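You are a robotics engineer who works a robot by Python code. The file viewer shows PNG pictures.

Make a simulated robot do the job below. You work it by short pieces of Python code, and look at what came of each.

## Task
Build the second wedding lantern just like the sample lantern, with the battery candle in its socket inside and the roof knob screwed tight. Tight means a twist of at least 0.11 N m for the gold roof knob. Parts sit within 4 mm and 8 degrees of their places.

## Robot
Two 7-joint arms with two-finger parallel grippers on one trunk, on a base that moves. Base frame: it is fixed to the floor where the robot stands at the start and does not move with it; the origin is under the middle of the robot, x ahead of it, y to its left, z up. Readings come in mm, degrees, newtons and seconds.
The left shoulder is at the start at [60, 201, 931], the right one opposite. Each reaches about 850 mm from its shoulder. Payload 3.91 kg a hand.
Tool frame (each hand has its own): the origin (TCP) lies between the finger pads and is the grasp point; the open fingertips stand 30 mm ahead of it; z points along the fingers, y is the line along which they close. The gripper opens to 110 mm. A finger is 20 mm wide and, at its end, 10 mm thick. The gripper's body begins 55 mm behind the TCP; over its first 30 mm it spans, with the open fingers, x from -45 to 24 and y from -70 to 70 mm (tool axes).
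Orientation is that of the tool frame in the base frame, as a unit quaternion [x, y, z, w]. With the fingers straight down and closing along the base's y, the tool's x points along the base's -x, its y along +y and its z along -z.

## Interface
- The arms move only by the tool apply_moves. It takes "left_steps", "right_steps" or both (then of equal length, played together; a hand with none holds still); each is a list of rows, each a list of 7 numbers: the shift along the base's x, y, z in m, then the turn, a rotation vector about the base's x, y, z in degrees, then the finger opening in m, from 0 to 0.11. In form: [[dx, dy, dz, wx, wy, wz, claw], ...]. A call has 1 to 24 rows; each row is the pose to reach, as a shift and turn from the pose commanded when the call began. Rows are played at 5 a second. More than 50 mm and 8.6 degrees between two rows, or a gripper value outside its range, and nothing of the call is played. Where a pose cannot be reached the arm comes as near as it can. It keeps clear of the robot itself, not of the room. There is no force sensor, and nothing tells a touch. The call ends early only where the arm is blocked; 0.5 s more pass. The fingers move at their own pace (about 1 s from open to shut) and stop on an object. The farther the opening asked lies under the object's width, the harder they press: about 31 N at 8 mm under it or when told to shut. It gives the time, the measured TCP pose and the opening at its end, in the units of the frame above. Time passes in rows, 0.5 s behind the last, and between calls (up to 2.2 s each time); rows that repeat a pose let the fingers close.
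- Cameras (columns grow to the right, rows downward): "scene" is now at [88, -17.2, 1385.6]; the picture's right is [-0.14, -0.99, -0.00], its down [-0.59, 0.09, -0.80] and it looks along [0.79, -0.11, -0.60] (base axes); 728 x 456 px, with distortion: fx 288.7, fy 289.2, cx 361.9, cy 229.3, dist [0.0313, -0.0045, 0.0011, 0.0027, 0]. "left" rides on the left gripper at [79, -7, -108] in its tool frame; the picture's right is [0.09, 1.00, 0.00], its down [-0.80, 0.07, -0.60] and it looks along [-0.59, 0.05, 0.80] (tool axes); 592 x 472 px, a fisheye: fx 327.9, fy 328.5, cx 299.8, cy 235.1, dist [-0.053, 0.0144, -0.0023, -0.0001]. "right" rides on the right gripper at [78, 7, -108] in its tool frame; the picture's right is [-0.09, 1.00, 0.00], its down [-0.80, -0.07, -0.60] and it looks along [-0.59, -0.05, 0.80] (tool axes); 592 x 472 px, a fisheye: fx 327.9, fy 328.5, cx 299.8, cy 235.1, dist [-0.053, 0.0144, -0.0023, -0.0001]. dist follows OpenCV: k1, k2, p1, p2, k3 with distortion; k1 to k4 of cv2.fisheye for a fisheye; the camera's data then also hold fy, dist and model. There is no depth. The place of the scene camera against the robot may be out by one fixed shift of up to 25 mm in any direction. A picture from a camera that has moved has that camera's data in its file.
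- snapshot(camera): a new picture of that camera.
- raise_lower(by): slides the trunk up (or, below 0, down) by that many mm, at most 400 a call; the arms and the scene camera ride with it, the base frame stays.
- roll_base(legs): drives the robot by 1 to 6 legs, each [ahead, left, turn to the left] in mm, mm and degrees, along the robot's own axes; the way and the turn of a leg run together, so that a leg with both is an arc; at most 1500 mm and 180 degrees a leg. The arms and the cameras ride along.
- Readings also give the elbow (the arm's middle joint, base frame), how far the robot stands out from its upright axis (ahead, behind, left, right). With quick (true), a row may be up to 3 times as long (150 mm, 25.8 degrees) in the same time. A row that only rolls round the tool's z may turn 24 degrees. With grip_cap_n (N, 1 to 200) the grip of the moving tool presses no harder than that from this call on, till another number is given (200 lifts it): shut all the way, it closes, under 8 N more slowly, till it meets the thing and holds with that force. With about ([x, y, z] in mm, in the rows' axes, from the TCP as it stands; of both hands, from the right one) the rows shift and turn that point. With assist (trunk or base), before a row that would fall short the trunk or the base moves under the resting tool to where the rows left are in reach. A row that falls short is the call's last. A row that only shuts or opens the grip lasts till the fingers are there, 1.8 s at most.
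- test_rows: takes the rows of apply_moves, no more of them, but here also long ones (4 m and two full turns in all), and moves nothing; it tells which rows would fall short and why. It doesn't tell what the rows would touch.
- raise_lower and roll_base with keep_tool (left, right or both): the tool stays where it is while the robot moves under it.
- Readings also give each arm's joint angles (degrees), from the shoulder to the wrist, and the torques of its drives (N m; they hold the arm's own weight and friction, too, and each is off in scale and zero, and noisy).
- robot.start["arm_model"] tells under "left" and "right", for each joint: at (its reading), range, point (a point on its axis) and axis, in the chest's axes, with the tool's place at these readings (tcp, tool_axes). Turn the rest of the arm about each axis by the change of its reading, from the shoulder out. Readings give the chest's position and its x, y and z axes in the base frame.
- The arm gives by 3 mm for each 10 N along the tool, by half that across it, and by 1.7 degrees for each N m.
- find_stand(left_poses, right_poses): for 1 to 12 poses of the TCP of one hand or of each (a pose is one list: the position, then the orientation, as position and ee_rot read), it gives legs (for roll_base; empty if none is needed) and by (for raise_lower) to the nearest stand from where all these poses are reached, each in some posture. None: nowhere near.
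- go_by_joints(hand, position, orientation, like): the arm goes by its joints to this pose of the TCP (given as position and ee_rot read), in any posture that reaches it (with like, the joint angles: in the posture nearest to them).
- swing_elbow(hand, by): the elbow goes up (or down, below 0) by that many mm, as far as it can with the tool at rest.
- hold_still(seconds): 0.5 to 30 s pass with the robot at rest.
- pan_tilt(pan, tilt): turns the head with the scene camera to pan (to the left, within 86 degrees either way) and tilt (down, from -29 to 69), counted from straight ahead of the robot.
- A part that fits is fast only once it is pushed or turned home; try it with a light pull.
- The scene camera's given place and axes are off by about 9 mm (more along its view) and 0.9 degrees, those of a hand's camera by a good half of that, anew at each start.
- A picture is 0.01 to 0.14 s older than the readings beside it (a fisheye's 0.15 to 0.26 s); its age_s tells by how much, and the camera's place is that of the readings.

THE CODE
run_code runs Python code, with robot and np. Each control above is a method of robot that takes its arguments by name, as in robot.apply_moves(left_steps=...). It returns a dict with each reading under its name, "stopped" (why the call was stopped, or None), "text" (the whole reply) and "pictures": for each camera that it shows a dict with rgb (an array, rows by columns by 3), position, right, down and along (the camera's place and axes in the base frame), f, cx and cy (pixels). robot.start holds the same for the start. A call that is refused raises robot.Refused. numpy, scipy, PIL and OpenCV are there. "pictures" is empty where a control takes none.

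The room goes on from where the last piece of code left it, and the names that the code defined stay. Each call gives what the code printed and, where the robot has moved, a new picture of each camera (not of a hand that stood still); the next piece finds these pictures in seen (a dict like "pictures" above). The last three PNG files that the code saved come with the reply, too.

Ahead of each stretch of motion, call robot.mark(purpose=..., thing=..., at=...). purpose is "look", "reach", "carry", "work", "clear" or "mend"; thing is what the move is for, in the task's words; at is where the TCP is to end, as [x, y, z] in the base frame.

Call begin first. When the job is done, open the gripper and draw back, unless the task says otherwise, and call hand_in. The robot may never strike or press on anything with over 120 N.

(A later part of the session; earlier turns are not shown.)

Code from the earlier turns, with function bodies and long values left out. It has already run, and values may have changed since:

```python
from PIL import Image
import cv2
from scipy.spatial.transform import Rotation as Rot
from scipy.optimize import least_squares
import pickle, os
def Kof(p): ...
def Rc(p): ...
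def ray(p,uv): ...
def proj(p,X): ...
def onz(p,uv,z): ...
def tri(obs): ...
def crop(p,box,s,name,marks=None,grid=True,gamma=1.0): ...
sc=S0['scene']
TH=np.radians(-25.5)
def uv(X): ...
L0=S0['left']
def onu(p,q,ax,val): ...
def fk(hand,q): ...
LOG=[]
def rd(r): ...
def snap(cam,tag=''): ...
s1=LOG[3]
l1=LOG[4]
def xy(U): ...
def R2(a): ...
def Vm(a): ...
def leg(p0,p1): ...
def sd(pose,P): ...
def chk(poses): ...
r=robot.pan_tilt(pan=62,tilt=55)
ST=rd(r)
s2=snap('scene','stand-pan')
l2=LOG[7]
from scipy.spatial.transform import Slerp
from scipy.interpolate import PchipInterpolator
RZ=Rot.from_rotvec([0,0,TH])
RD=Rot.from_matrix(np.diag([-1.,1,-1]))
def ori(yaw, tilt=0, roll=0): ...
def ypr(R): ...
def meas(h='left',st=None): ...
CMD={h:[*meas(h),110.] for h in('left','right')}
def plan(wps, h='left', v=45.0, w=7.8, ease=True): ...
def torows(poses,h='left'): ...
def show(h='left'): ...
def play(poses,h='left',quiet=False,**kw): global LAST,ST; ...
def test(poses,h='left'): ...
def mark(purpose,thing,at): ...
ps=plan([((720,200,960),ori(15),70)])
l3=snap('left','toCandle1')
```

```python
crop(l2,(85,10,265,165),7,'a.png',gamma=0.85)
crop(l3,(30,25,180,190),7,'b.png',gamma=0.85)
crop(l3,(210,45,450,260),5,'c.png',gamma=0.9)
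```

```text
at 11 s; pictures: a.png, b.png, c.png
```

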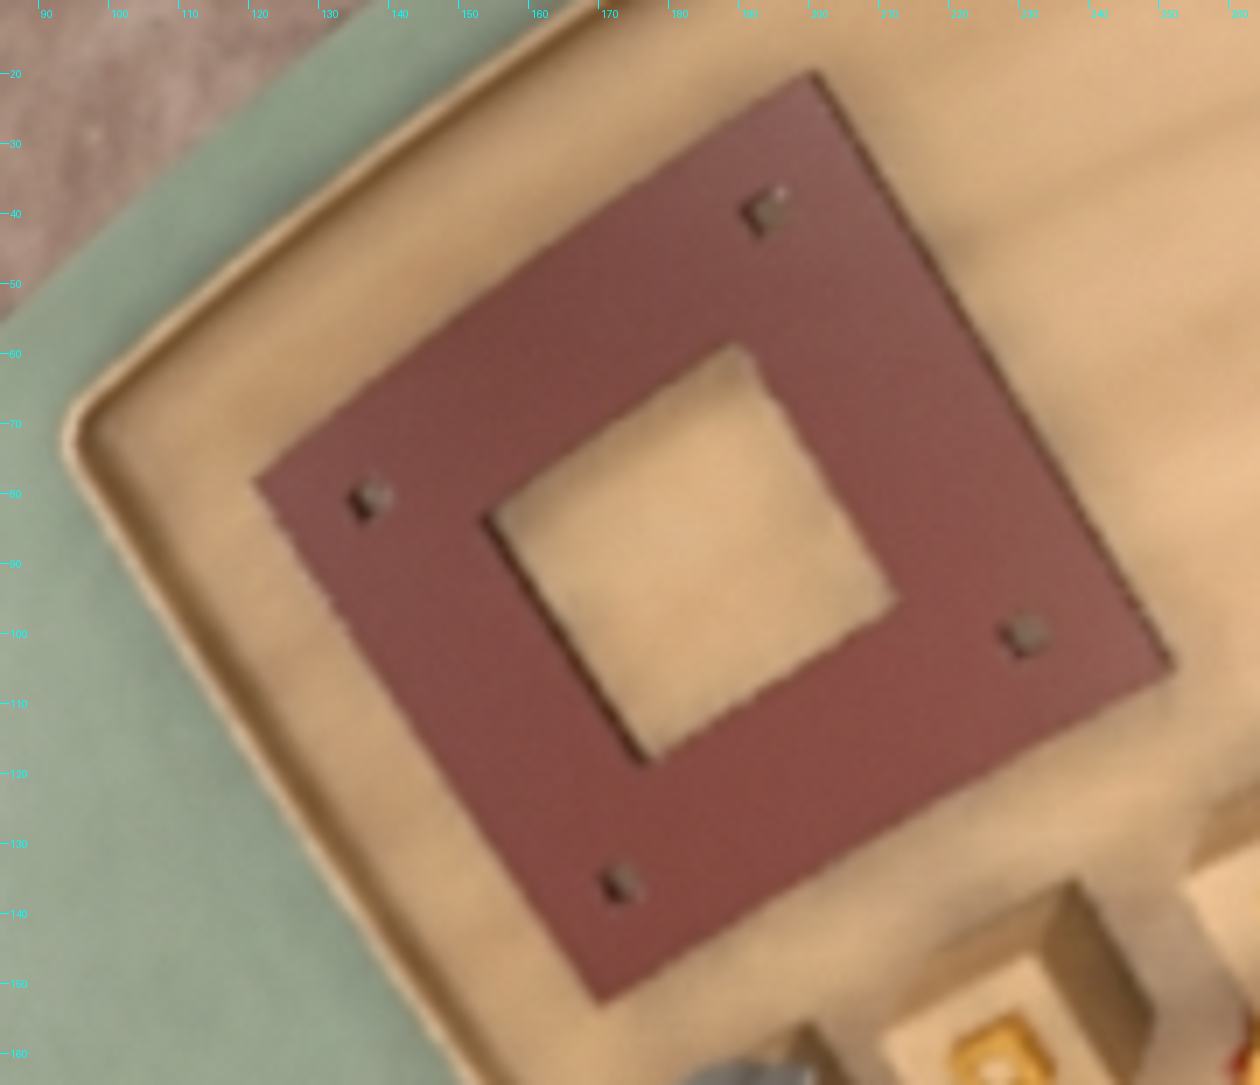

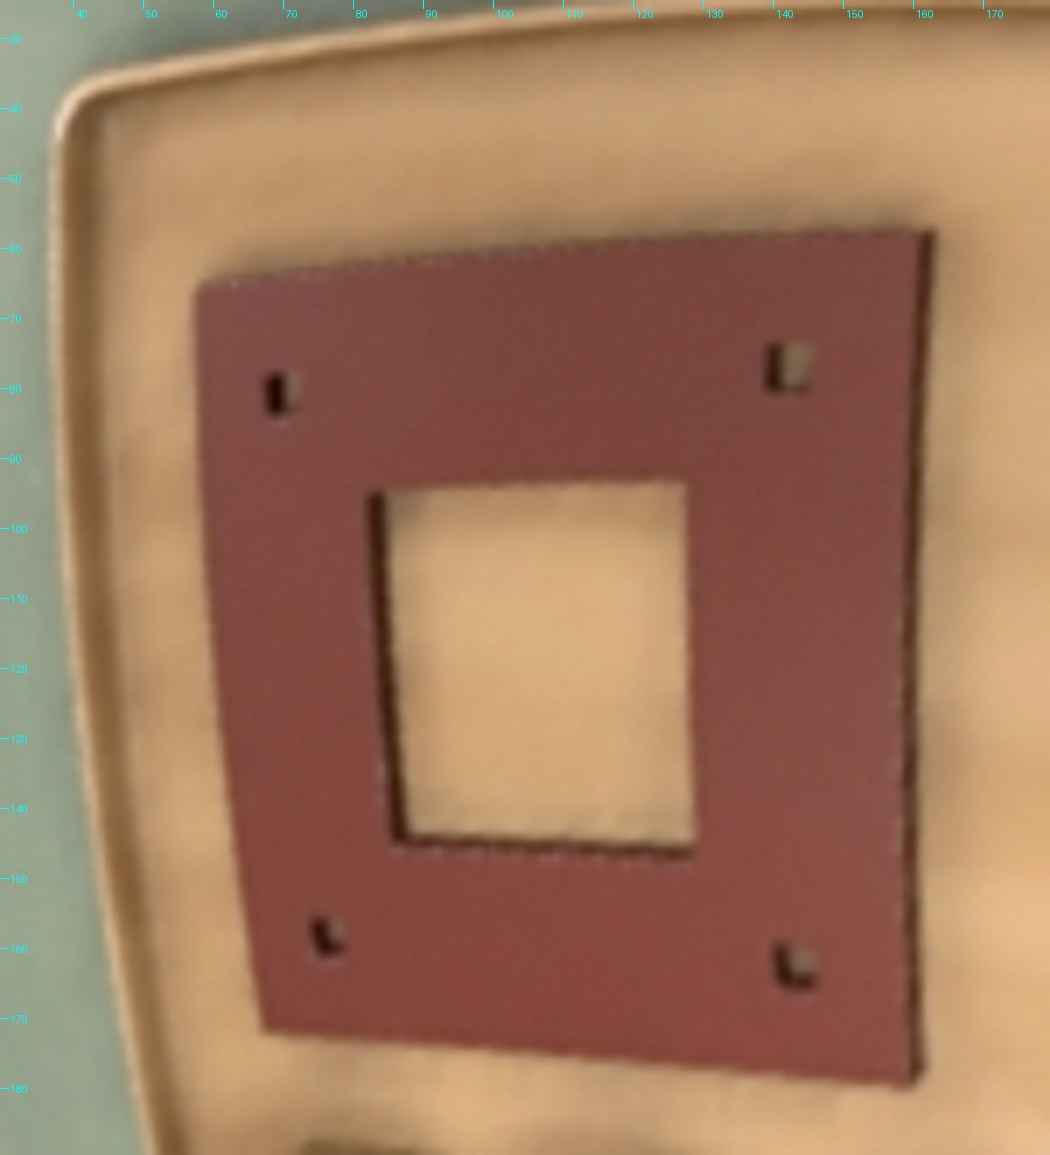

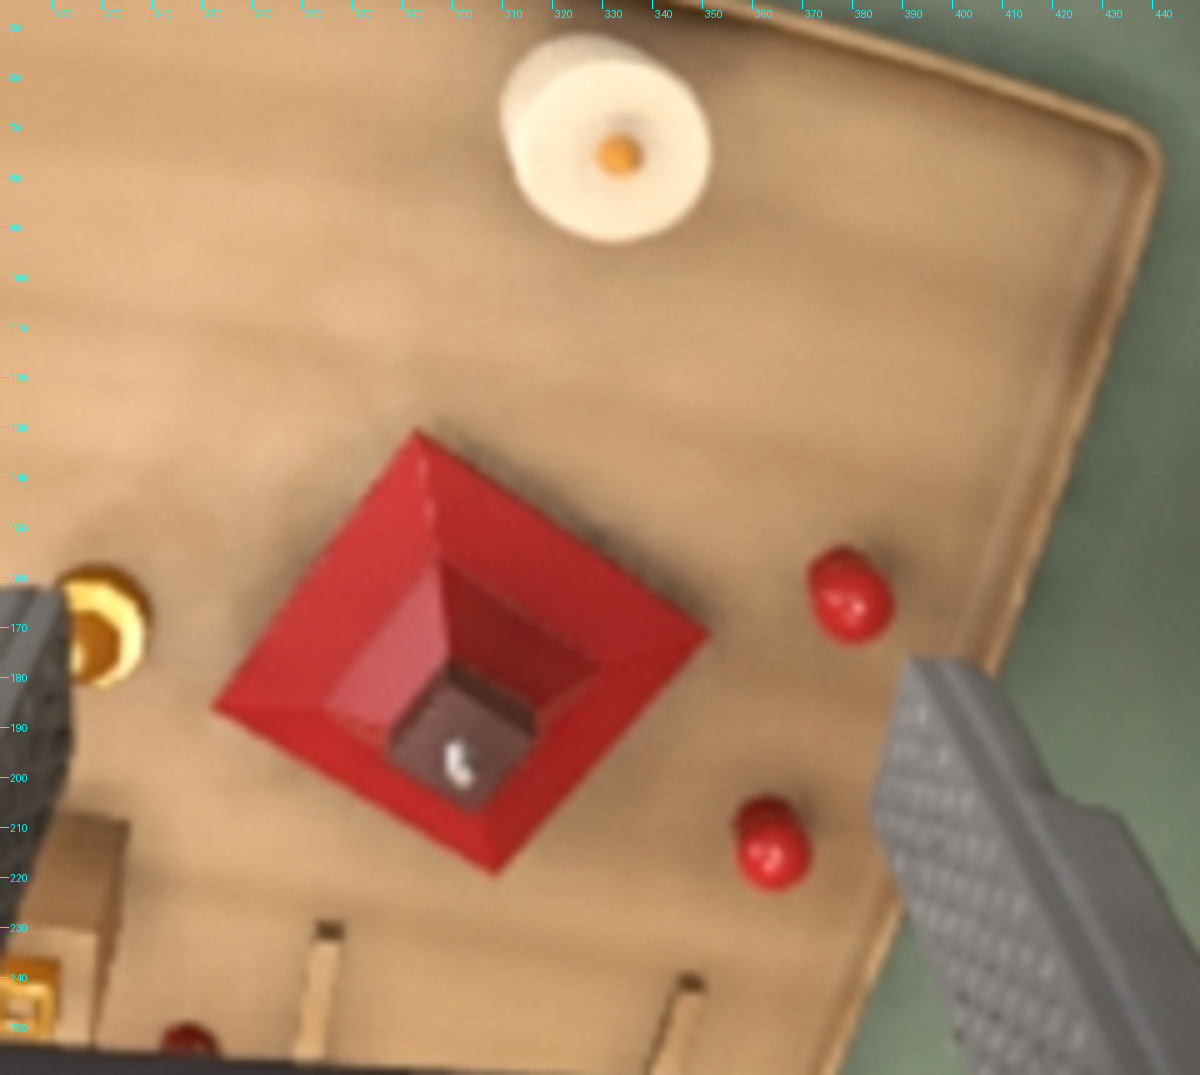

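```python
def px(box,s,*pts): return [(box[0]+x/s-.5,box[1]+y/s-.5) for x,y in pts]
# the nominal mount, from the readings
def mount(p):
    t,R=meas(p['cam'],p['rd']);return R.inv().apply(uv(p['position'])-t),R.inv()*RZ.inv()*Rot.from_matrix(Rc(p))
for p in (LOG[1],l1,l2,l3):
    t,R=mount(p);print(t,np.degrees(R.as_rotvec()))
MT=np.mean([mount(p)[0] for p in (LOG[1],l1,l2,l3)],0);MR=Rot.concatenate([mount(p)[1] for p in (LOG[1],l1,l2,l3)]).mean()
FK=dict(f=327.9,fy=328.5,cx=299.8,cy=235.1,k=np.array(l2['dist'],float));print(list(FK['k']))
def fish(c):
    r=np.hypot(c[...,0],c[...,1])+1e-12; th=np.arctan2(r,c[...,2]); k=FK['k']
    td=th*(1+k[0]*th**2+k[1]*th**4+k[2]*th**6+k[3]*th**8)
    return np.stack([FK['f']*td*c[...,0]/r+FK['cx'],FK['fy']*td*c[...,1]/r+FK['cy']],-1)
DL=np.zeros(6)
def toolpose(p):
    if 'tp' not in p:
        R=RZ.inv()*Rot.from_matrix(Rc(p))*MR.inv();p['tp']=(uv(p['position'])-R.apply(MT),R)
    return p['tp']
def campose(p,dl=None,dp=None):
    dl=DL if dl is None else dl
    t,R=toolpose(p)
    if dp is not None: t=t+dp[:3];R=Rot.from_rotvec(np.radians(dp[3:]))*R
    return t+R.apply(MT+dl[:3]),(R*Rot.from_rotvec(np.radians(dl[3:]))*MR).as_matrix()
def pj(p,X,dl=None,dp=None):
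    o,R=campose(p,dl,dp);return fish((np.array(X,float)-o)@R)
A=px((85,10),7,(812,69),(251,481),(600,1007),(1172,666),(739,341),(479,518),(641,770),(900,599))
B=px((30,25),7,(919,229),(194,286),(263,1033),(913,1090),(687,482),(366,490),(393,848),(696,861))
OB={f'fr{i}':[(l2,a),(l3,b)] for i,(a,b) in enumerate(zip(A,B))}
A=px((190,0),5,(680,44),(679,329),(974,347),(990,71),(808,154),(809,241),(904,245),(908,158),(1035,0))
B=px((210,45),5,(416,428),(211,706),(495,877),(712,633),(449,682),(387,750),(474,812),(539,737))
OB.update({f'rf{i}':[(l2,a),(l3,b)] for i,(a,b) in enumerate(zip(A,B))})
OB['stick1']=[(l2,px((190,0),5,(884,478))[0]),(l3,px((210,45),5,(329,940))[0])]
OB['stick2']=[(l2,px((400,0),6,(164,446))[0]),(l3,px((210,45),5,(692,992))[0])]
OB['hk2']=[(l2,px((190,0),5,(132,1024))[0]),(l3,px((0,0),2.6,(217,670))[0])]
def BA(OB,same=(),prior=(3,3,3,.4,.4,.4)):
    names=list(OB);ims=[]
    for n in names:
        for p,_ in OB[n]:
            if not any(p is q for q in ims): ims.append(p)
    ix=lambda p:[i for i,q in enumerate(ims) if q is p][0]
    X0=np.array([uv(tri(OB[n])[0]) for n in names]);m=len(ims)
    def f(x):
        dl=x[:6];dp=x[6:6+6*m].reshape(m,6);X=x[6+6*m:].reshape(-1,3)
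        cp=[campose(p,dl,dp[i]) for i,p in enumerate(ims)]
        r=[dl/prior,(dp/[.35,.35,.35,.07,.07,.07]).ravel()]
        for j,n in enumerate(names):
            for p,q in OB[n]:
                o,R=cp[ix(p)];r.append((fish((X[j]-o)@R)-q)/.35)
        for g in same:
            z=np.array([X[names.index(n),2] for n in g]);r.append((z-z.mean())/.2)
        return np.concatenate(r)
    s=least_squares(f,np.r_[DL,np.zeros(6*m),X0.ravel()],loss='soft_l1')
    sd_=np.sqrt(np.diag(np.linalg.inv(s.jac.T@s.jac)))
    print('dl',s.x[:6],'+-',sd_[:6],'rms',np.sqrt(np.mean(s.fun**2)))
    return s.x[:6],dict(zip(names,s.x[6+6*m:].reshape(-1,3)))
dl,PT=BA(OB,same=[[f'fr{i}' for i in range(8)],[f'rf{i}' for i in range(4)],[f'rf{i}' for i in range(4,8)]])
for n in PT: print(n,PT[n])
```

```text
[  77.6    -6.85 -105.95] [-29.59 -26.94  81.75]
[  76.7    -7.54 -107.16] [-29.45 -26.98  81.73]
[  79.03   -5.99 -107.69] [-29.56 -27.11  81.67]
[  77.47   -6.74 -107.47] [-29.46 -26.95  81.96]
[np.float64(-0.053), np.float64(0.0144), np.float64(-0.0023), np.float64(-0.0001)]
dl [-2.23 -2.33  0.    0.15  0.33 -0.13] +- [2.52 2.51 3.   0.32 0.28 0.41] rms 0.7132216114459654
fr0 [739.65  14.86 761.24]
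fr1 [ 741.5  -141.31  761.25]
fr2 [ 896.37 -138.79  761.27]
fr3 [893.99  16.97 761.28]
fr4 [783.3  -26.83 761.23]
fr5 [783.52 -97.87 761.25]
fr6 [854.12 -96.88 761.25]
fr7 [852.53 -26.05 761.28]
rf0 [809.37 172.64 760.65]
rf1 [886.47 135.83 760.64]
rf2 [923.08 212.04 760.64]
rf3 [846.75 249.51 760.62]
rf4 [851.34 187.1  799.2 ]
rf5 [870.61 176.96 799.14]
rf6 [882.4  198.48 799.17]
rf7 [861.12 208.9  799.2 ]
stick1 [951.04 172.7  759.07]
stick2 [951.92 272.31 758.17]
hk2 [984.75 -84.75 831.14]
at 11 s; pictures: none, as the robot has not moved
```

```python
np.set_printoptions(precision=4)
print(l3['position'],l3['along'],l3['right'])
print(LAST['pictures'].keys())
for p in [seen['left']]+[robot.snapshot(camera='left')['pictures']['left'] for i in range(3)]+list(LAST['pictures'].values()):
    print(p['position'],p['along'],p['right'],p['age_s'],np.abs(p['rgb'].astype(float)-l3['rgb']).mean() if p['rgb'].shape==l3['rgb'].shape else '')
print(ST['left_position'],ST['left_ee_rot'])
print([x for x in dir(robot) if not x.startswith('_')])
np.set_printoptions(precision=2)
```

```text
[ 698.6 -153.7 1108.4] [ 0.5732 -0.1556 -0.8044] [0.2684 0.9633 0.0048]
dict_keys([])
[ 698.6 -153.7 1108.4] [ 0.5732 -0.1556 -0.8044] [0.2684 0.9633 0.0048] 0.222 2.9595918747136967
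[ 698.6 -153.7 1108.4] [ 0.5732 -0.1556 -0.8044] [0.2684 0.9633 0.0048] 0.222 6.135804368987632
[ 698.6 -153.7 1108.4] [ 0.5732 -0.1556 -0.8044] [0.2684 0.9633 0.0048] 0.222 11.39663975416094
[ 698.6 -153.7 1108.4] [ 0.5732 -0.1556 -0.8044] [0.2684 0.9633 0.0048] 0.222 9.198591865170256
[773.6, -174.1, 1000.9] [0.178, 0.984, 0.002, 0.0]
['Refused', 'start']
at 11 s; pictures: none, as the robot has not moved
```

```python
DL=dl.copy()
def snap(cam,tag='',n=4):
    ps=[robot.snapshot(camera=cam)['pictures'][cam] for i in range(n)]
    p=dict(ps[-1]);ps=[q for q in ps if np.allclose(q['position'],p['position'])]
    p['rgb']=np.round(np.mean([q['rgb'].astype(float) for q in ps],0)).astype(np.uint8)
    p['tag']=tag;p['cam']=cam;p['rd']=dict(ST);p['cmd']=list(CMD[cam]) if cam in CMD else None;LOG.append(p);return p
l3['cmd']=list(CMD['left'])
def unfish(q):
    q=np.array(q,float).reshape(-1,2);x=(q[:,0]-FK['cx'])/FK['f'];y=(q[:,1]-FK['cy'])/FK['fy'];td=np.hypot(x,y)+1e-12;th=td.copy();k=FK['k']
    for i in range(10): th=td/(1+k[0]*th**2+k[1]*th**4+k[2]*th**6+k[3]*th**8)
    return np.c_[np.sin(th)*x/td,np.sin(th)*y/td,np.cos(th)]
def bp(p,q,val,ax=2,dp=None):
    o,R=campose(p,None,dp);d=unfish(q)@R.T;X=o+d*((val-o[ax])/d[:,ax])[:,None];return X[0] if np.ndim(q)==1 else X
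print(bp(l3,(332,74.5),815),bp(l3,(326.2,67.3),755),bp(l3,[(351.3,74),(312.7,74),(332,92.5),(332,56.3)],815))
c=bp(l3,(332,74.5),815)
ps=plan([((c[0]+8,c[1]-4,925),ori(22),70),((c[0],c[1],875),ori(25),64)]);test(ps)
play(ps)
l4=snap('left','overCandle')
crop(l4,(0,0,592,300),2.6,'a.png',gamma=0.85)
```

```text
[732.8  195.47 815.  ] [732.94 195.12 755.  ] [[728.51 212.17 815.  ]
 [735.75 178.71 815.  ]
 [749.57 198.9  815.  ]
 [715.97 192.1  815.  ]]
5 rows: every row is in reach
t=13.2 tcp [732.63 197.99 875.5 ] ypr [25.27 -0.12  0.23] gap 63.7 | meas-cmd [-0.17  2.52  0.5 ] [0.16 0.2  0.27]
   q [-7.4, 28.9, -25.4, 139.0, -38.2, 12.0, 79.1] tq [-2.51, -8.33, 1.12, -0.2, 0.06, 0.1, 0.0] elbow [ 696.61  250.06 1385.5 ] chest z 1101.4 stopped None
at 13 s; pictures: scene, left, a.png
```

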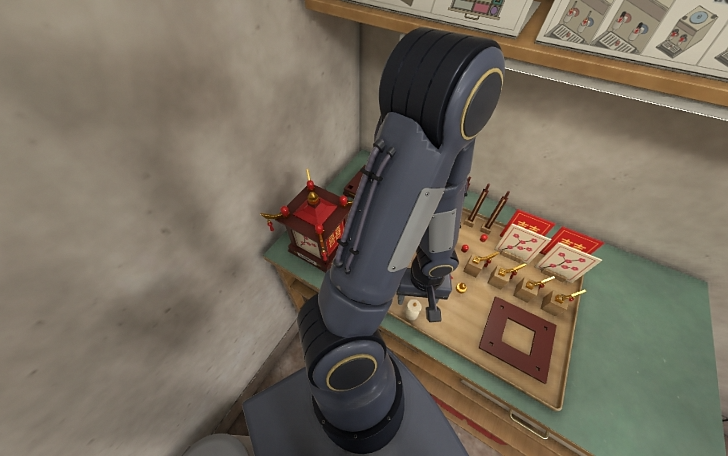

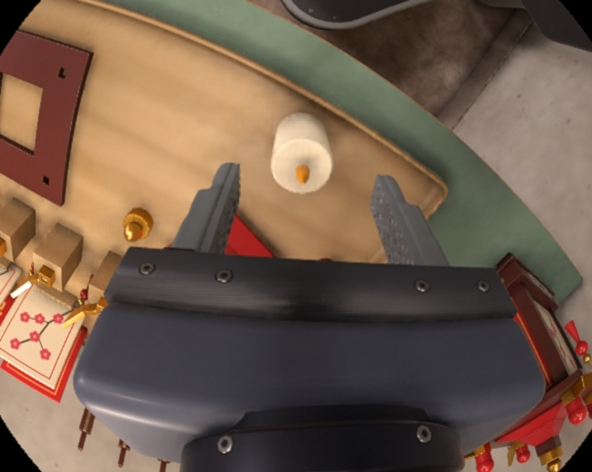

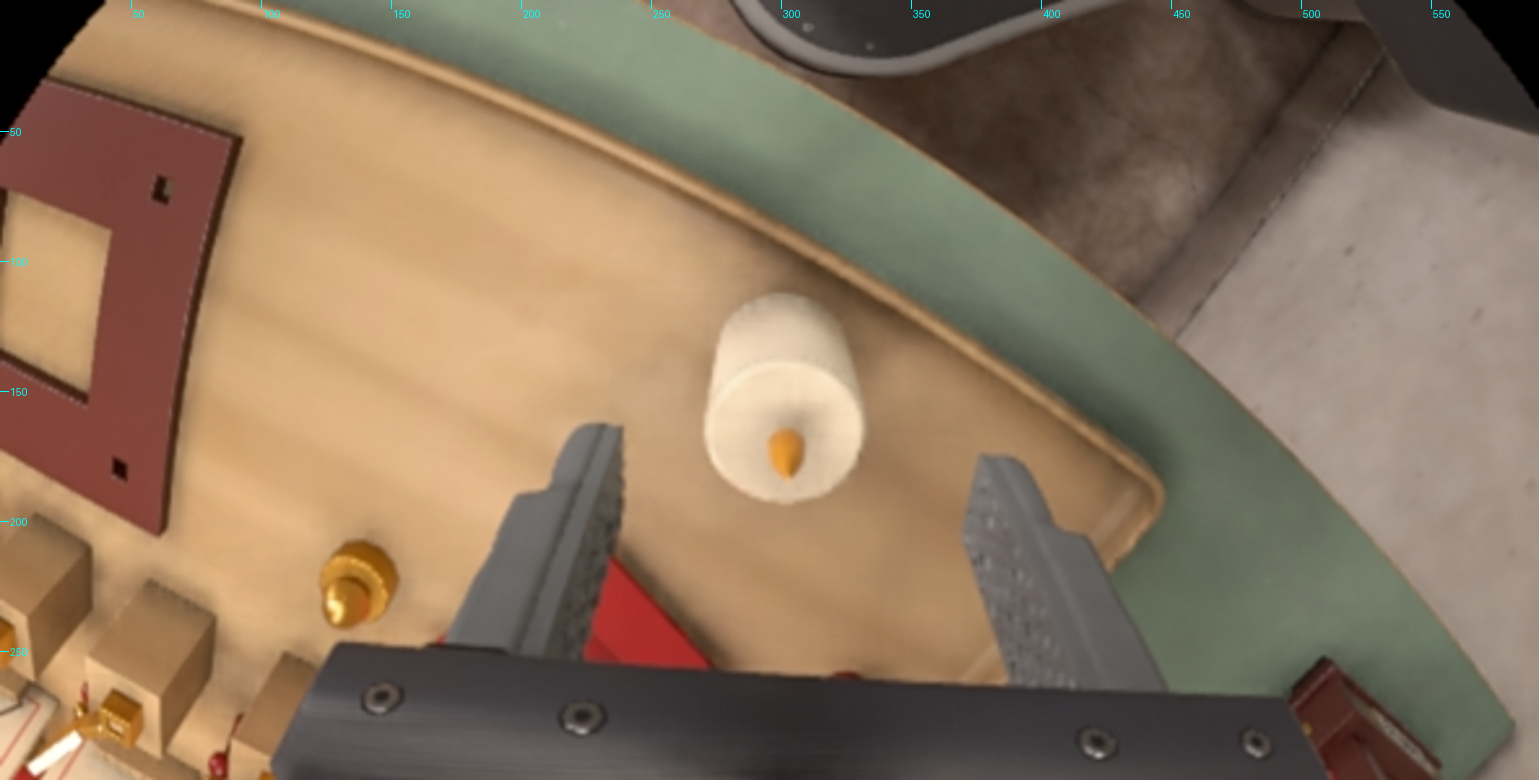

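```python
def multi(items,name,cols=3):
    ims=[]
    for it in items:
        crop(it[0],it[1],it[2],'_t.png',marks=it[3] if len(it)>3 else None,gamma=0.8);ims.append(Image.open('_t.png').copy())
    os.remove('_t.png')
    w=max(i.width for i in ims);h=max(i.height for i in ims);rows=-(-len(ims)//cols)
    M=Image.new('RGB',(w*cols,h*rows))
    for i,im in enumerate(ims): M.paste(im,(w*(i%cols),h*(i//cols)))
    M.save(name)
def tj(X,dl=None):
    dl=DL if dl is None else dl
    return fish((np.array(X,float)-MT-dl[:3])@(Rot.from_rotvec(np.radians(dl[3:]))*MR).as_matrix())
def tips(g): return [(x,y*g/2,30) for y in(-1,1) for x in (10,-10)]
multi([(l2,(165,150,225,220),8,tj(tips(110.1))),(l3,(185,150,245,220),8,tj(tips(85.4))),(l4,(200,150,260,220),8,tj(tips(63.7))),
(l2,(390,160,450,230),8,tj(tips(110.1))),(l3,(370,160,430,230),8,tj(tips(85.4))),(l4,(355,160,415,230),8,tj(tips(63.7)))],'a.png')
crop(l4,(0,20,170,260),5,'b.png',gamma=0.85)
print(mount(l4)[0])
```

```text
[  78.38   -8.48 -108.48]
at 13 s; pictures: a.png, b.png
```

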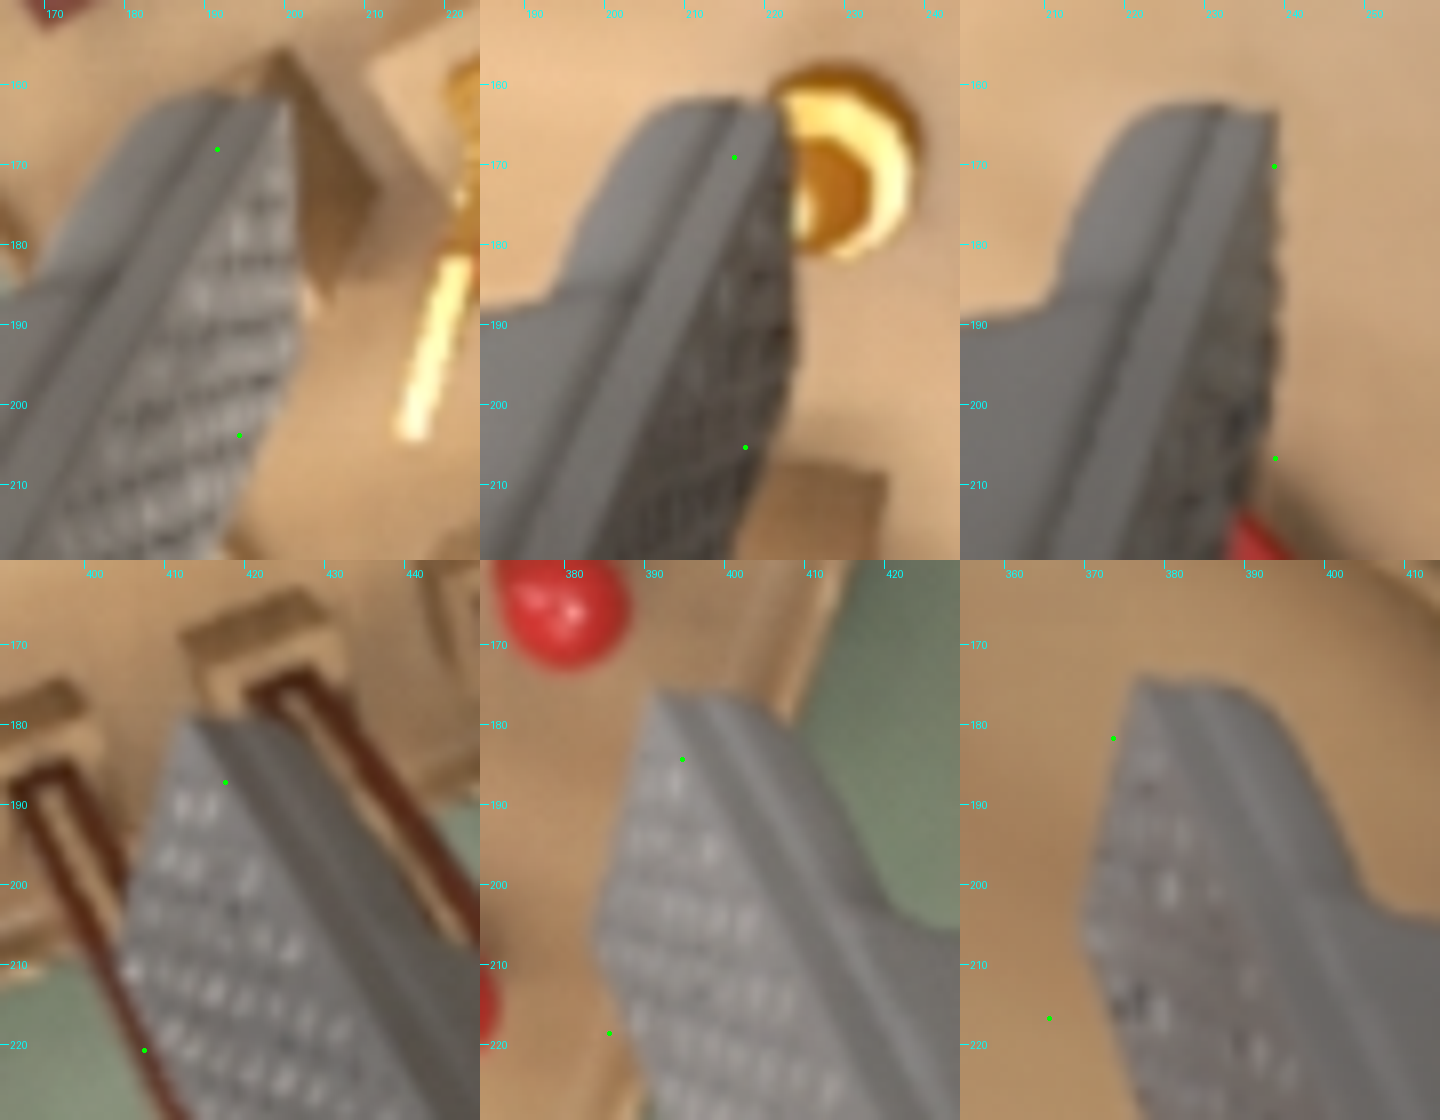

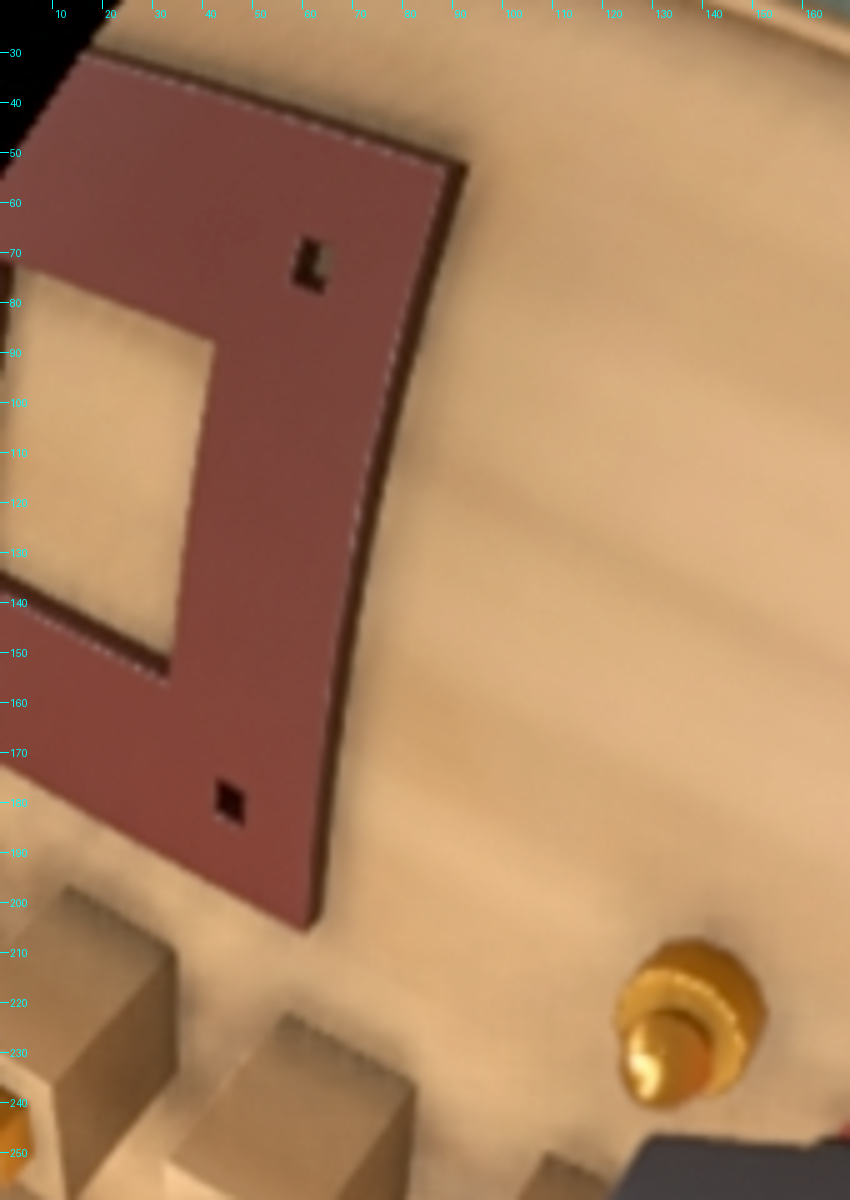

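```python
la=snap('left','overCandle-again')
r=robot.hold_still(seconds=0.5);ST={**ST,**rd(r)};show()
lb=snap('left','overCandle-still')
for p in (l4,la,lb): print(p['position'],p['along']*1000,p['age_s'],mount(p)[0])
multi([(p,(215,100,395,215),4) for p in (l4,la,lb)],'a.png',cols=2)
def shift(a,b,box):
    A,B=[cv2.cvtColor(p['rgb'],cv2.COLOR_RGB2GRAY)[box[1]:box[3],box[0]:box[2]].astype(np.float32) for p in(a,b)]
    W=np.eye(2,3,dtype=np.float32);cv2.findTransformECC(A,B,W,cv2.MOTION_TRANSLATION,(3,100,1e-6),None,1);return W[:,2]
for p in (la,lb): print(shift(l4,p,(260,100,345,200)),shift(l4,p,(195,155,245,200)),shift(l4,p,(20,40,110,210)))
```

```text
t=13.7 tcp [732.72 198.04 875.6 ] ypr [25.39 -0.11  0.23] gap 63.7 | meas-cmd [-0.08  2.56  0.6 ] [0.16 0.2  0.39]
   q [-7.4, 28.9, -25.4, 139.0, -38.2, 12.0, 79.1] tq [-2.84, -8.01, 1.01, -0.01, 0.05, 0.03, 0.05] elbow [ 696.61  250.06 1385.5 ] chest z 1101.4 stopped None
[ 668.3 -145.3  984.1] [ 590.1   51.  -805.7] 0.23 [  78.38   -8.48 -108.48]
[ 668.3 -145.3  984.1] [ 590.1   51.  -805.7] 0.23 [  78.38   -8.48 -108.48]
[ 668.4 -145.3  984.1] [ 590.2   51.1 -805.7] 0.204 [  78.4    -8.32 -108.38]
[-0. -0.] [0. 0.] [ 0. -0.]
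[ 1.56 -0.51] [5.26 0.23] [ 0.87 -0.38]
at 14 s; pictures: scene, a.png
```

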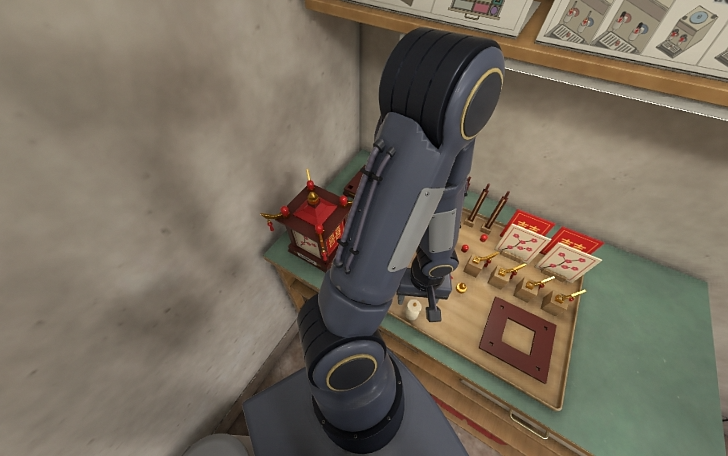

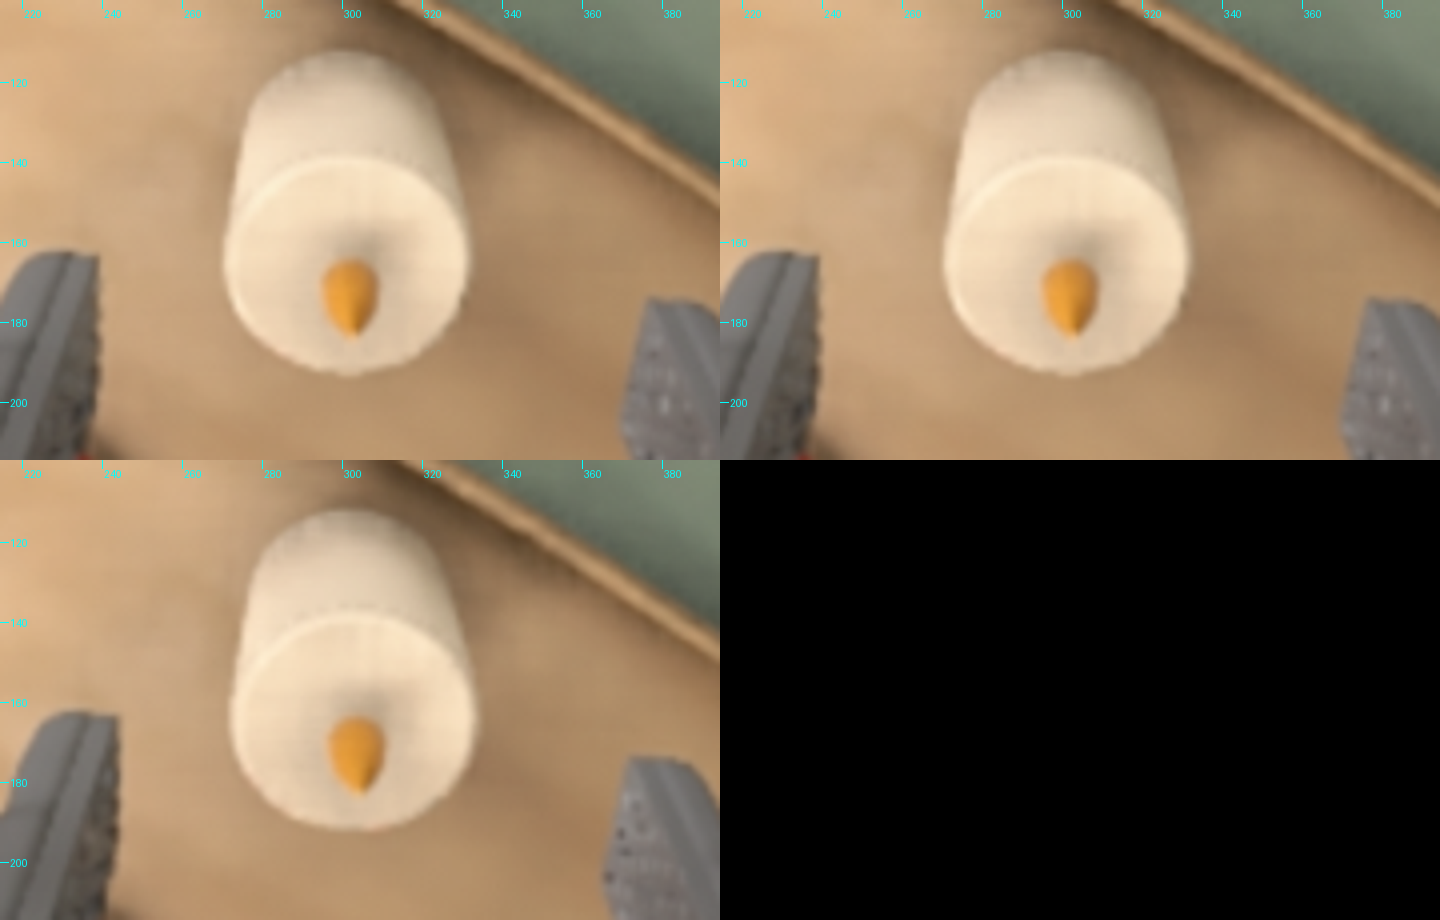

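```python
multi([(lb,(0,30,110,215),5),(lb,(205,150,265,220),8),(lb,(350,160,410,230),8)],'a.png')
crop(lb,(0,190,170,460),4.5,'b.png',gamma=0.85)
```

```text
at 14 s; pictures: a.png, b.png
```

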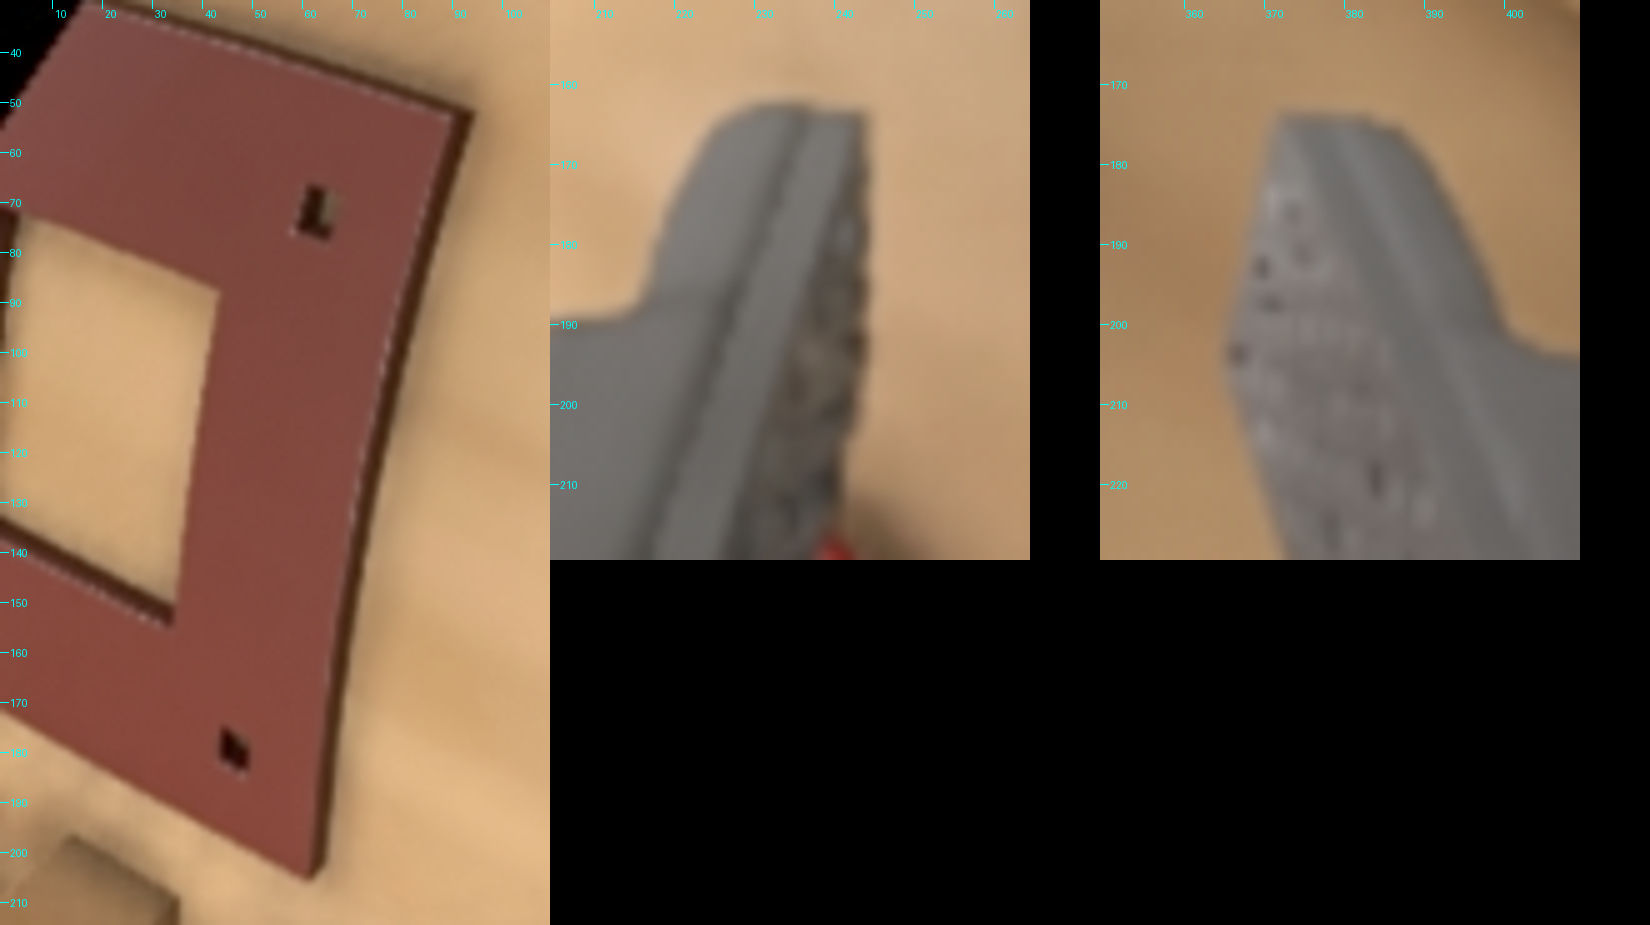

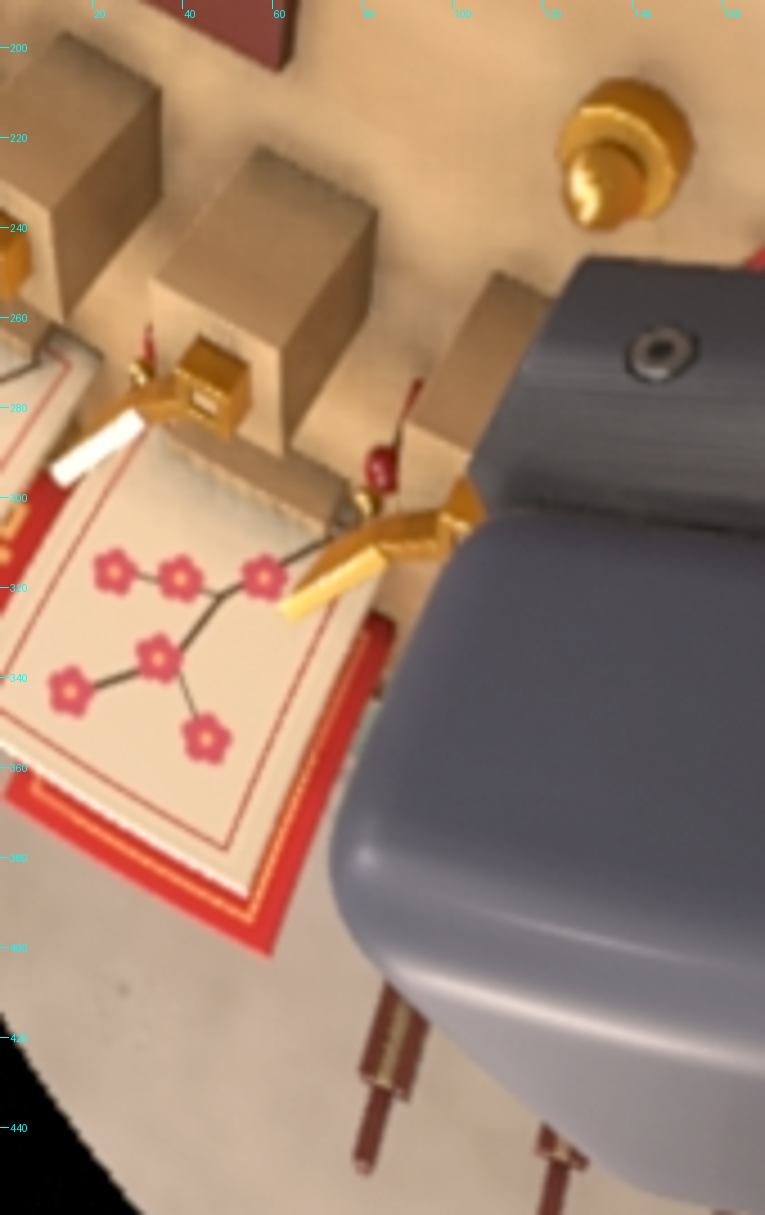

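```python
A=px((0,30),5,(457,112),(309,883),(221,291),(171,629))
for n,q in zip(('fr0','fr3','fr4','fr7'),A): OB[n]=OB[n][:2]+[(lb,q)]
fa=px((190,0),5,(585,981),(518,1033),(459,1075),(535,1078),(609,1075),(471,1151))
fb=px((0,190),4.5,(264,577),(181,578),(114,572),(158,659),(206,739),(70,691))
for i in range(6): OB[f'fl{i}']=[(l2,fa[i]),(lb,fb[i])]
OB['blk2']=[(l2,px((190,0),5,(447,618))[0]),(lb,px((0,190),4.5,(279,345))[0])]
OB['blk2b']=[(l2,px((190,0),5,(451,573))[0]),(lb,px((0,190),4.5,(378,211))[0])]
TIP=[(110.1,1,-1,(199.8,162.0)),(110.1,-1,-1,(202,191.5)),(110.1,1,1,(412.5,178.6)),(110.1,-1,1,(404.3,209.5)),
     (63.7,1,-1,(244.3,163.2)),(63.7,-1,-1,(244,196)),(63.7,1,1,(371.5,173.3)),(63.7,-1,1,(364.7,205))]
def BA(OB,same=(),prior=(3,3,3,.4,.4,.4),sig=(.7,.7,.7,.1,.1,.1),verbose=True):
    names=list(OB);ims=[]
    for n in names:
        for p,_ in OB[n]:
            if not any(p is q for q in ims): ims.append(p)
    IX={id(p):i for i,p in enumerate(ims)}
    X0=np.array([uv(tri(OB[n])[0]) for n in names]);m=len(ims)
    def f(x):
        dl=x[:6];w,zt,dg=x[6:9];dp=x[9:9+6*m].reshape(m,6);X=x[9+6*m:].reshape(-1,3)
        cp=[campose(p,dl,dp[i]) for i,p in enumerate(ims)]
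        r=[dl/prior,[(w-9.5)/1,(zt-30)/1.,dg/.7],(dp/sig).ravel()]
        r.append(((tj([(a*w,b*(g+dg)/2,zt) for g,a,b,q in TIP],dl)-[q for g,a,b,q in TIP])/np.array([[.4,.4] if a>0 else [.4,1.5] for g,a,b,q in TIP])).ravel())
        for j,n in enumerate(names):
            for p,q in OB[n]:
                o,R=cp[IX[id(p)]];r.append((fish((X[j]-o)@R)-q)/.35)
        for g in same:
            z=np.array([X[names.index(n),2] for n in g]);r.append((z-z.mean())/.2)
        return np.concatenate(r)
    s=least_squares(f,np.r_[DL,9.5,30,0,np.zeros(6*m),X0.ravel()],loss='soft_l1')
    sd_=np.sqrt(np.diag(np.linalg.inv(s.jac.T@s.jac)))
    print('dl',s.x[:9],'+-',sd_[:9],'rms',np.sqrt(np.mean(s.fun**2)))
    for i,p in enumerate(ims): p['dp']=s.x[9+6*i:15+6*i];print(p['tag'],p['dp'])
    print('tip res',s.fun[9+6*m:9+6*m+16])
    return s.x[:6],dict(zip(names,s.x[9+6*m:].reshape(-1,3)))
SAME=[[f'fr{i}' for i in range(8)],[f'rf{i}' for i in range(4)],[f'rf{i}' for i in range(4,8)]]
dl,PT=BA(OB,same=SAME)
for n in PT: print(n,PT[n])
DL=dl.copy()
for z in (805,810,815): print(bp(l3,(332,74.5),z,dp=l3['dp']),bp(lb,(302.6,165),z,dp=lb['dp']))
```

```text
dl [ -1.47  -3.45 -10.89  -0.01   0.23   0.17   9.34  30.34   0.29] +- [0.73 0.82 1.4  0.23 0.21 0.18 0.25 1.09 0.5 ] rms 0.7284636109711315
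stand [-0.44 -0.56 -0.08 -0.04  0.02 -0.09]
toCandle1 [ 0.69  0.26  0.48 -0.02 -0.03  0.04]
overCandle-still [-0.12  0.2  -0.35  0.02  0.07  0.07]
tip res [-0.09 -1.35 -0.39  1.25  0.63  0.2   0.33 -0.6   0.11  0.02  0.5  -0.22 -0.79  0.62 -0.36 -0.16]
fr0 [739.17  16.06 775.22]
fr1 [ 740.24 -138.94  775.25]
fr2 [ 893.91 -137.59  775.27]
fr3 [892.63  16.86 775.3 ]
fr4 [782.44 -25.75 775.24]
fr5 [782.15 -96.23 775.25]
fr6 [852.22 -95.76 775.25]
fr7 [851.28 -25.75 775.31]
rf0 [809.45 171.93 774.39]
rf1 [885.89 134.92 774.39]
rf2 [922.82 210.51 774.39]
rf3 [847.09 248.18 774.37]
rf4 [851.14 185.95 812.78]
rf5 [870.32 175.82 812.72]
rf6 [882.13 197.16 812.75]
rf7 [861.03 207.64 812.77]
stick1 [950.3  171.23 773.01]
stick2 [951.84 270.31 772.13]
hk2 [982.02 -84.87 844.49]
fl0 [1047.96   27.75  805.5 ]
fl1 [1047.75    5.32  819.82]
fl2 [1047.55  -14.05  829.85]
fl3 [1049.61   10.35  845.37]
fl4 [1049.86   33.41  859.18]
fl5 [1049.81   -9.15  868.73]
blk2 [925.42  44.42 815.22]
blk2b [925.38  44.41 767.47]
[736.04 197.74 805.  ] [739.85 198.33 805.  ]
[735.45 197.13 810.  ] [737.98 197.17 810.  ]
[734.87 196.51 815.  ] [736.1 196.  815. ]
at 14 s; pictures: none, as the robot has not moved
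```

```python
for p in (l3,lb): print(toolpose(p)[0]+p['dp'][:3]-p['cmd'][0],meas('left',p['rd'])[0]-p['cmd'][0])
cc=(bp(l3,(332,74.5),820,dp=l3['dp'])+bp(lb,(302.6,165),820,dp=lb['dp']))/2;print(cc,bp(lb,[(272,165),(333.5,165)],820,dp=lb['dp']))
OFF=toolpose(lb)[0]+lb['dp'][:3]-lb['cmd'][0]
def plan(wps,h='left',v=45.,w=7.8,ease=True,gap=None,gat=0.):
    # wps: (pos,R); the opening changes in one step, at the share gat of the way
    P=[CMD[h][0]]+[np.array(x[0],float) for x in wps];Rs=[CMD[h][1]]+[x[1] for x in wps]
    L=[max(np.linalg.norm(P[i+1]-P[i])/v,np.degrees((Rs[i+1]*Rs[i].inv()).magnitude())/w,1e-3) for i in range(len(wps))]
    s=np.r_[0,np.cumsum(L)]
    fp=PchipInterpolator(s,np.array(P),axis=0);fr=Slerp(s,Rot.concatenate(Rs))
    n=max(1,int(np.ceil(s[-1])))
    while True:
        wt=np.ones(n)
        if ease and n>=4: wt[0]=.6;wt[-1]=.25;wt[-2]=.7
        t=np.minimum(np.cumsum(wt)/wt.sum()*s[-1],s[-1]);t0=np.r_[0,t]
        pp=fp(t0);rr=fr(t0)
        if np.linalg.norm(np.diff(pp,axis=0),axis=1).max()<=min(49.5,v*1.1) and np.degrees((rr[1:]*rr[:-1].inv()).magnitude()).max()<=min(8.5,w*1.1): break
        n+=1
    return [(pp[i+1],rr[i+1],CMD[h][2] if gap is None or (i+1)/n<gat else float(gap)) for i in range(n)]
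def grip(ps,g,h='left'):
    p,R=(ps[-1][:2] if ps else CMD[h][:2]);return ps+[(p,R,float(g))]
def settle(ps,n=1): return ps+[ps[-1]]*n
ps=plan([(np.r_[cc[:2],824]-OFF,ori(25))],v=18)
play(grip(ps,0),grip_cap_n=25)
l5=snap('left','candleGrip')
```

```text
[-1.02  1.06  1.68] [-1.81  0.9   0.9 ]
[-0.1   0.54  1.4 ] [-0.08  2.56  0.6 ]
[734.26 195.37 820.  ] [[743.04 179.42 820.  ]
 [725.04 210.29 820.  ]]
t=15.9 tcp [730.54 198.43 822.7 ] ypr [25.27 -0.11 -0.11] gap 35.8 | meas-cmd [-3.82  3.61  0.1 ] [-0.15  0.05  0.27]
   q [-8.2, 44.3, -30.8, 137.1, -38.2, -2.7, 80.7] tq [-3.02, -9.62, 0.51, 0.58, 0.03, 0.06, 0.09] elbow [ 741.64  189.33 1337.  ] chest z 1101.5 stopped None
at 16 s; pictures: scene, left
```

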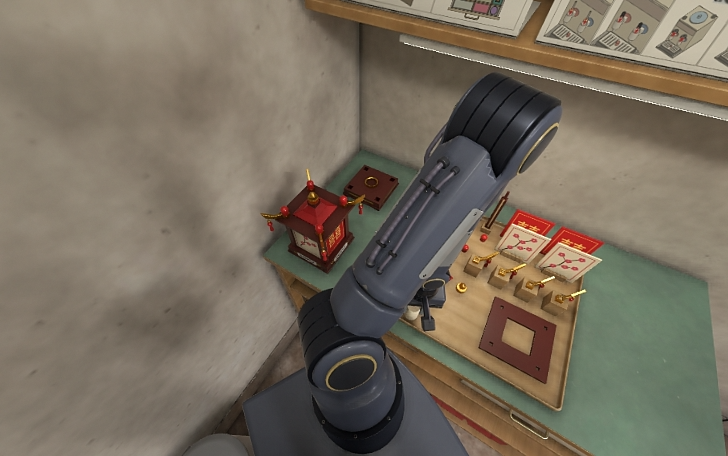

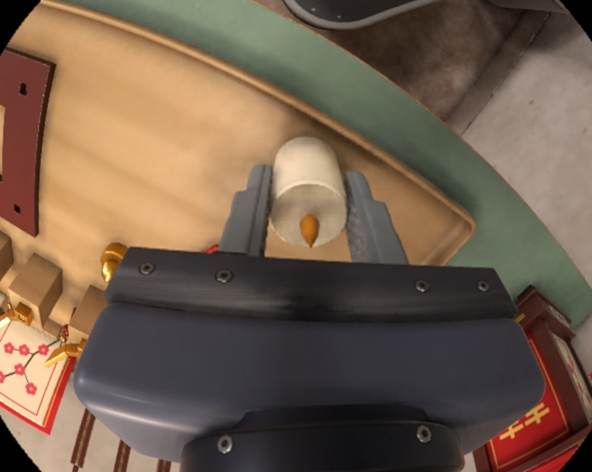

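```python
print(toolpose(l5)[0],toolpose(l5)[0]-CMD['left'][0])
s4=snap('scene','candleGrip')
H=px((400,0),6,(820,539),(1055,470),(1078,789),(859,877))
for z in (785,795): print(bp(l2,H,z,dp=l2['dp']),bp(l2,(562.3,112.5),z+6,dp=l2['dp']))
crop(s4,(250,150,420,290),7,'a.png',gamma=0.8)
crop(l5,(440,270,592,472),6,'b.png',gamma=0.7)
crop(l3,(470,100,592,330),5,'c.png',gamma=0.7)
# scene camera offset against the calibrated hand frame
for n,q in dict(fr0=(494,296),fr1=(547.5,383),fr2=(556.5,324),fr3=(494,296),rf3=(431,257),rf0=(431,293)).items():
    print(n,proj(s4,xy(PT[n])))
crop(s2,(390,230,610,400),5,'d.png',marks=proj(s2,xy(np.array(list(PT.values())))))
```

```text
[732.43 196.74 822.89] [-1.92  1.91  0.29]
[[1027.6   462.74  785.  ]
 [1028.51  572.53  785.  ]
 [1137.69  569.77  785.  ]
 [1137.14  461.18  785.  ]] [1083.03  517.23  791.  ]
[[1023.13  455.29  795.  ]
 [1024.02  562.65  795.  ]
 [1130.78  559.95  795.  ]
 [1130.25  453.77  795.  ]] [1077.26  508.45  801.  ]
fr0 [488.76 339.3 ]
fr1 [557.36 376.07]
fr2 [567.43 318.19]
fr3 [505.06 288.95]
rf3 [419.69 263.04]
rf0 [439.53 286.  ]
at 16 s; pictures: b.png, c.png, d.png
```

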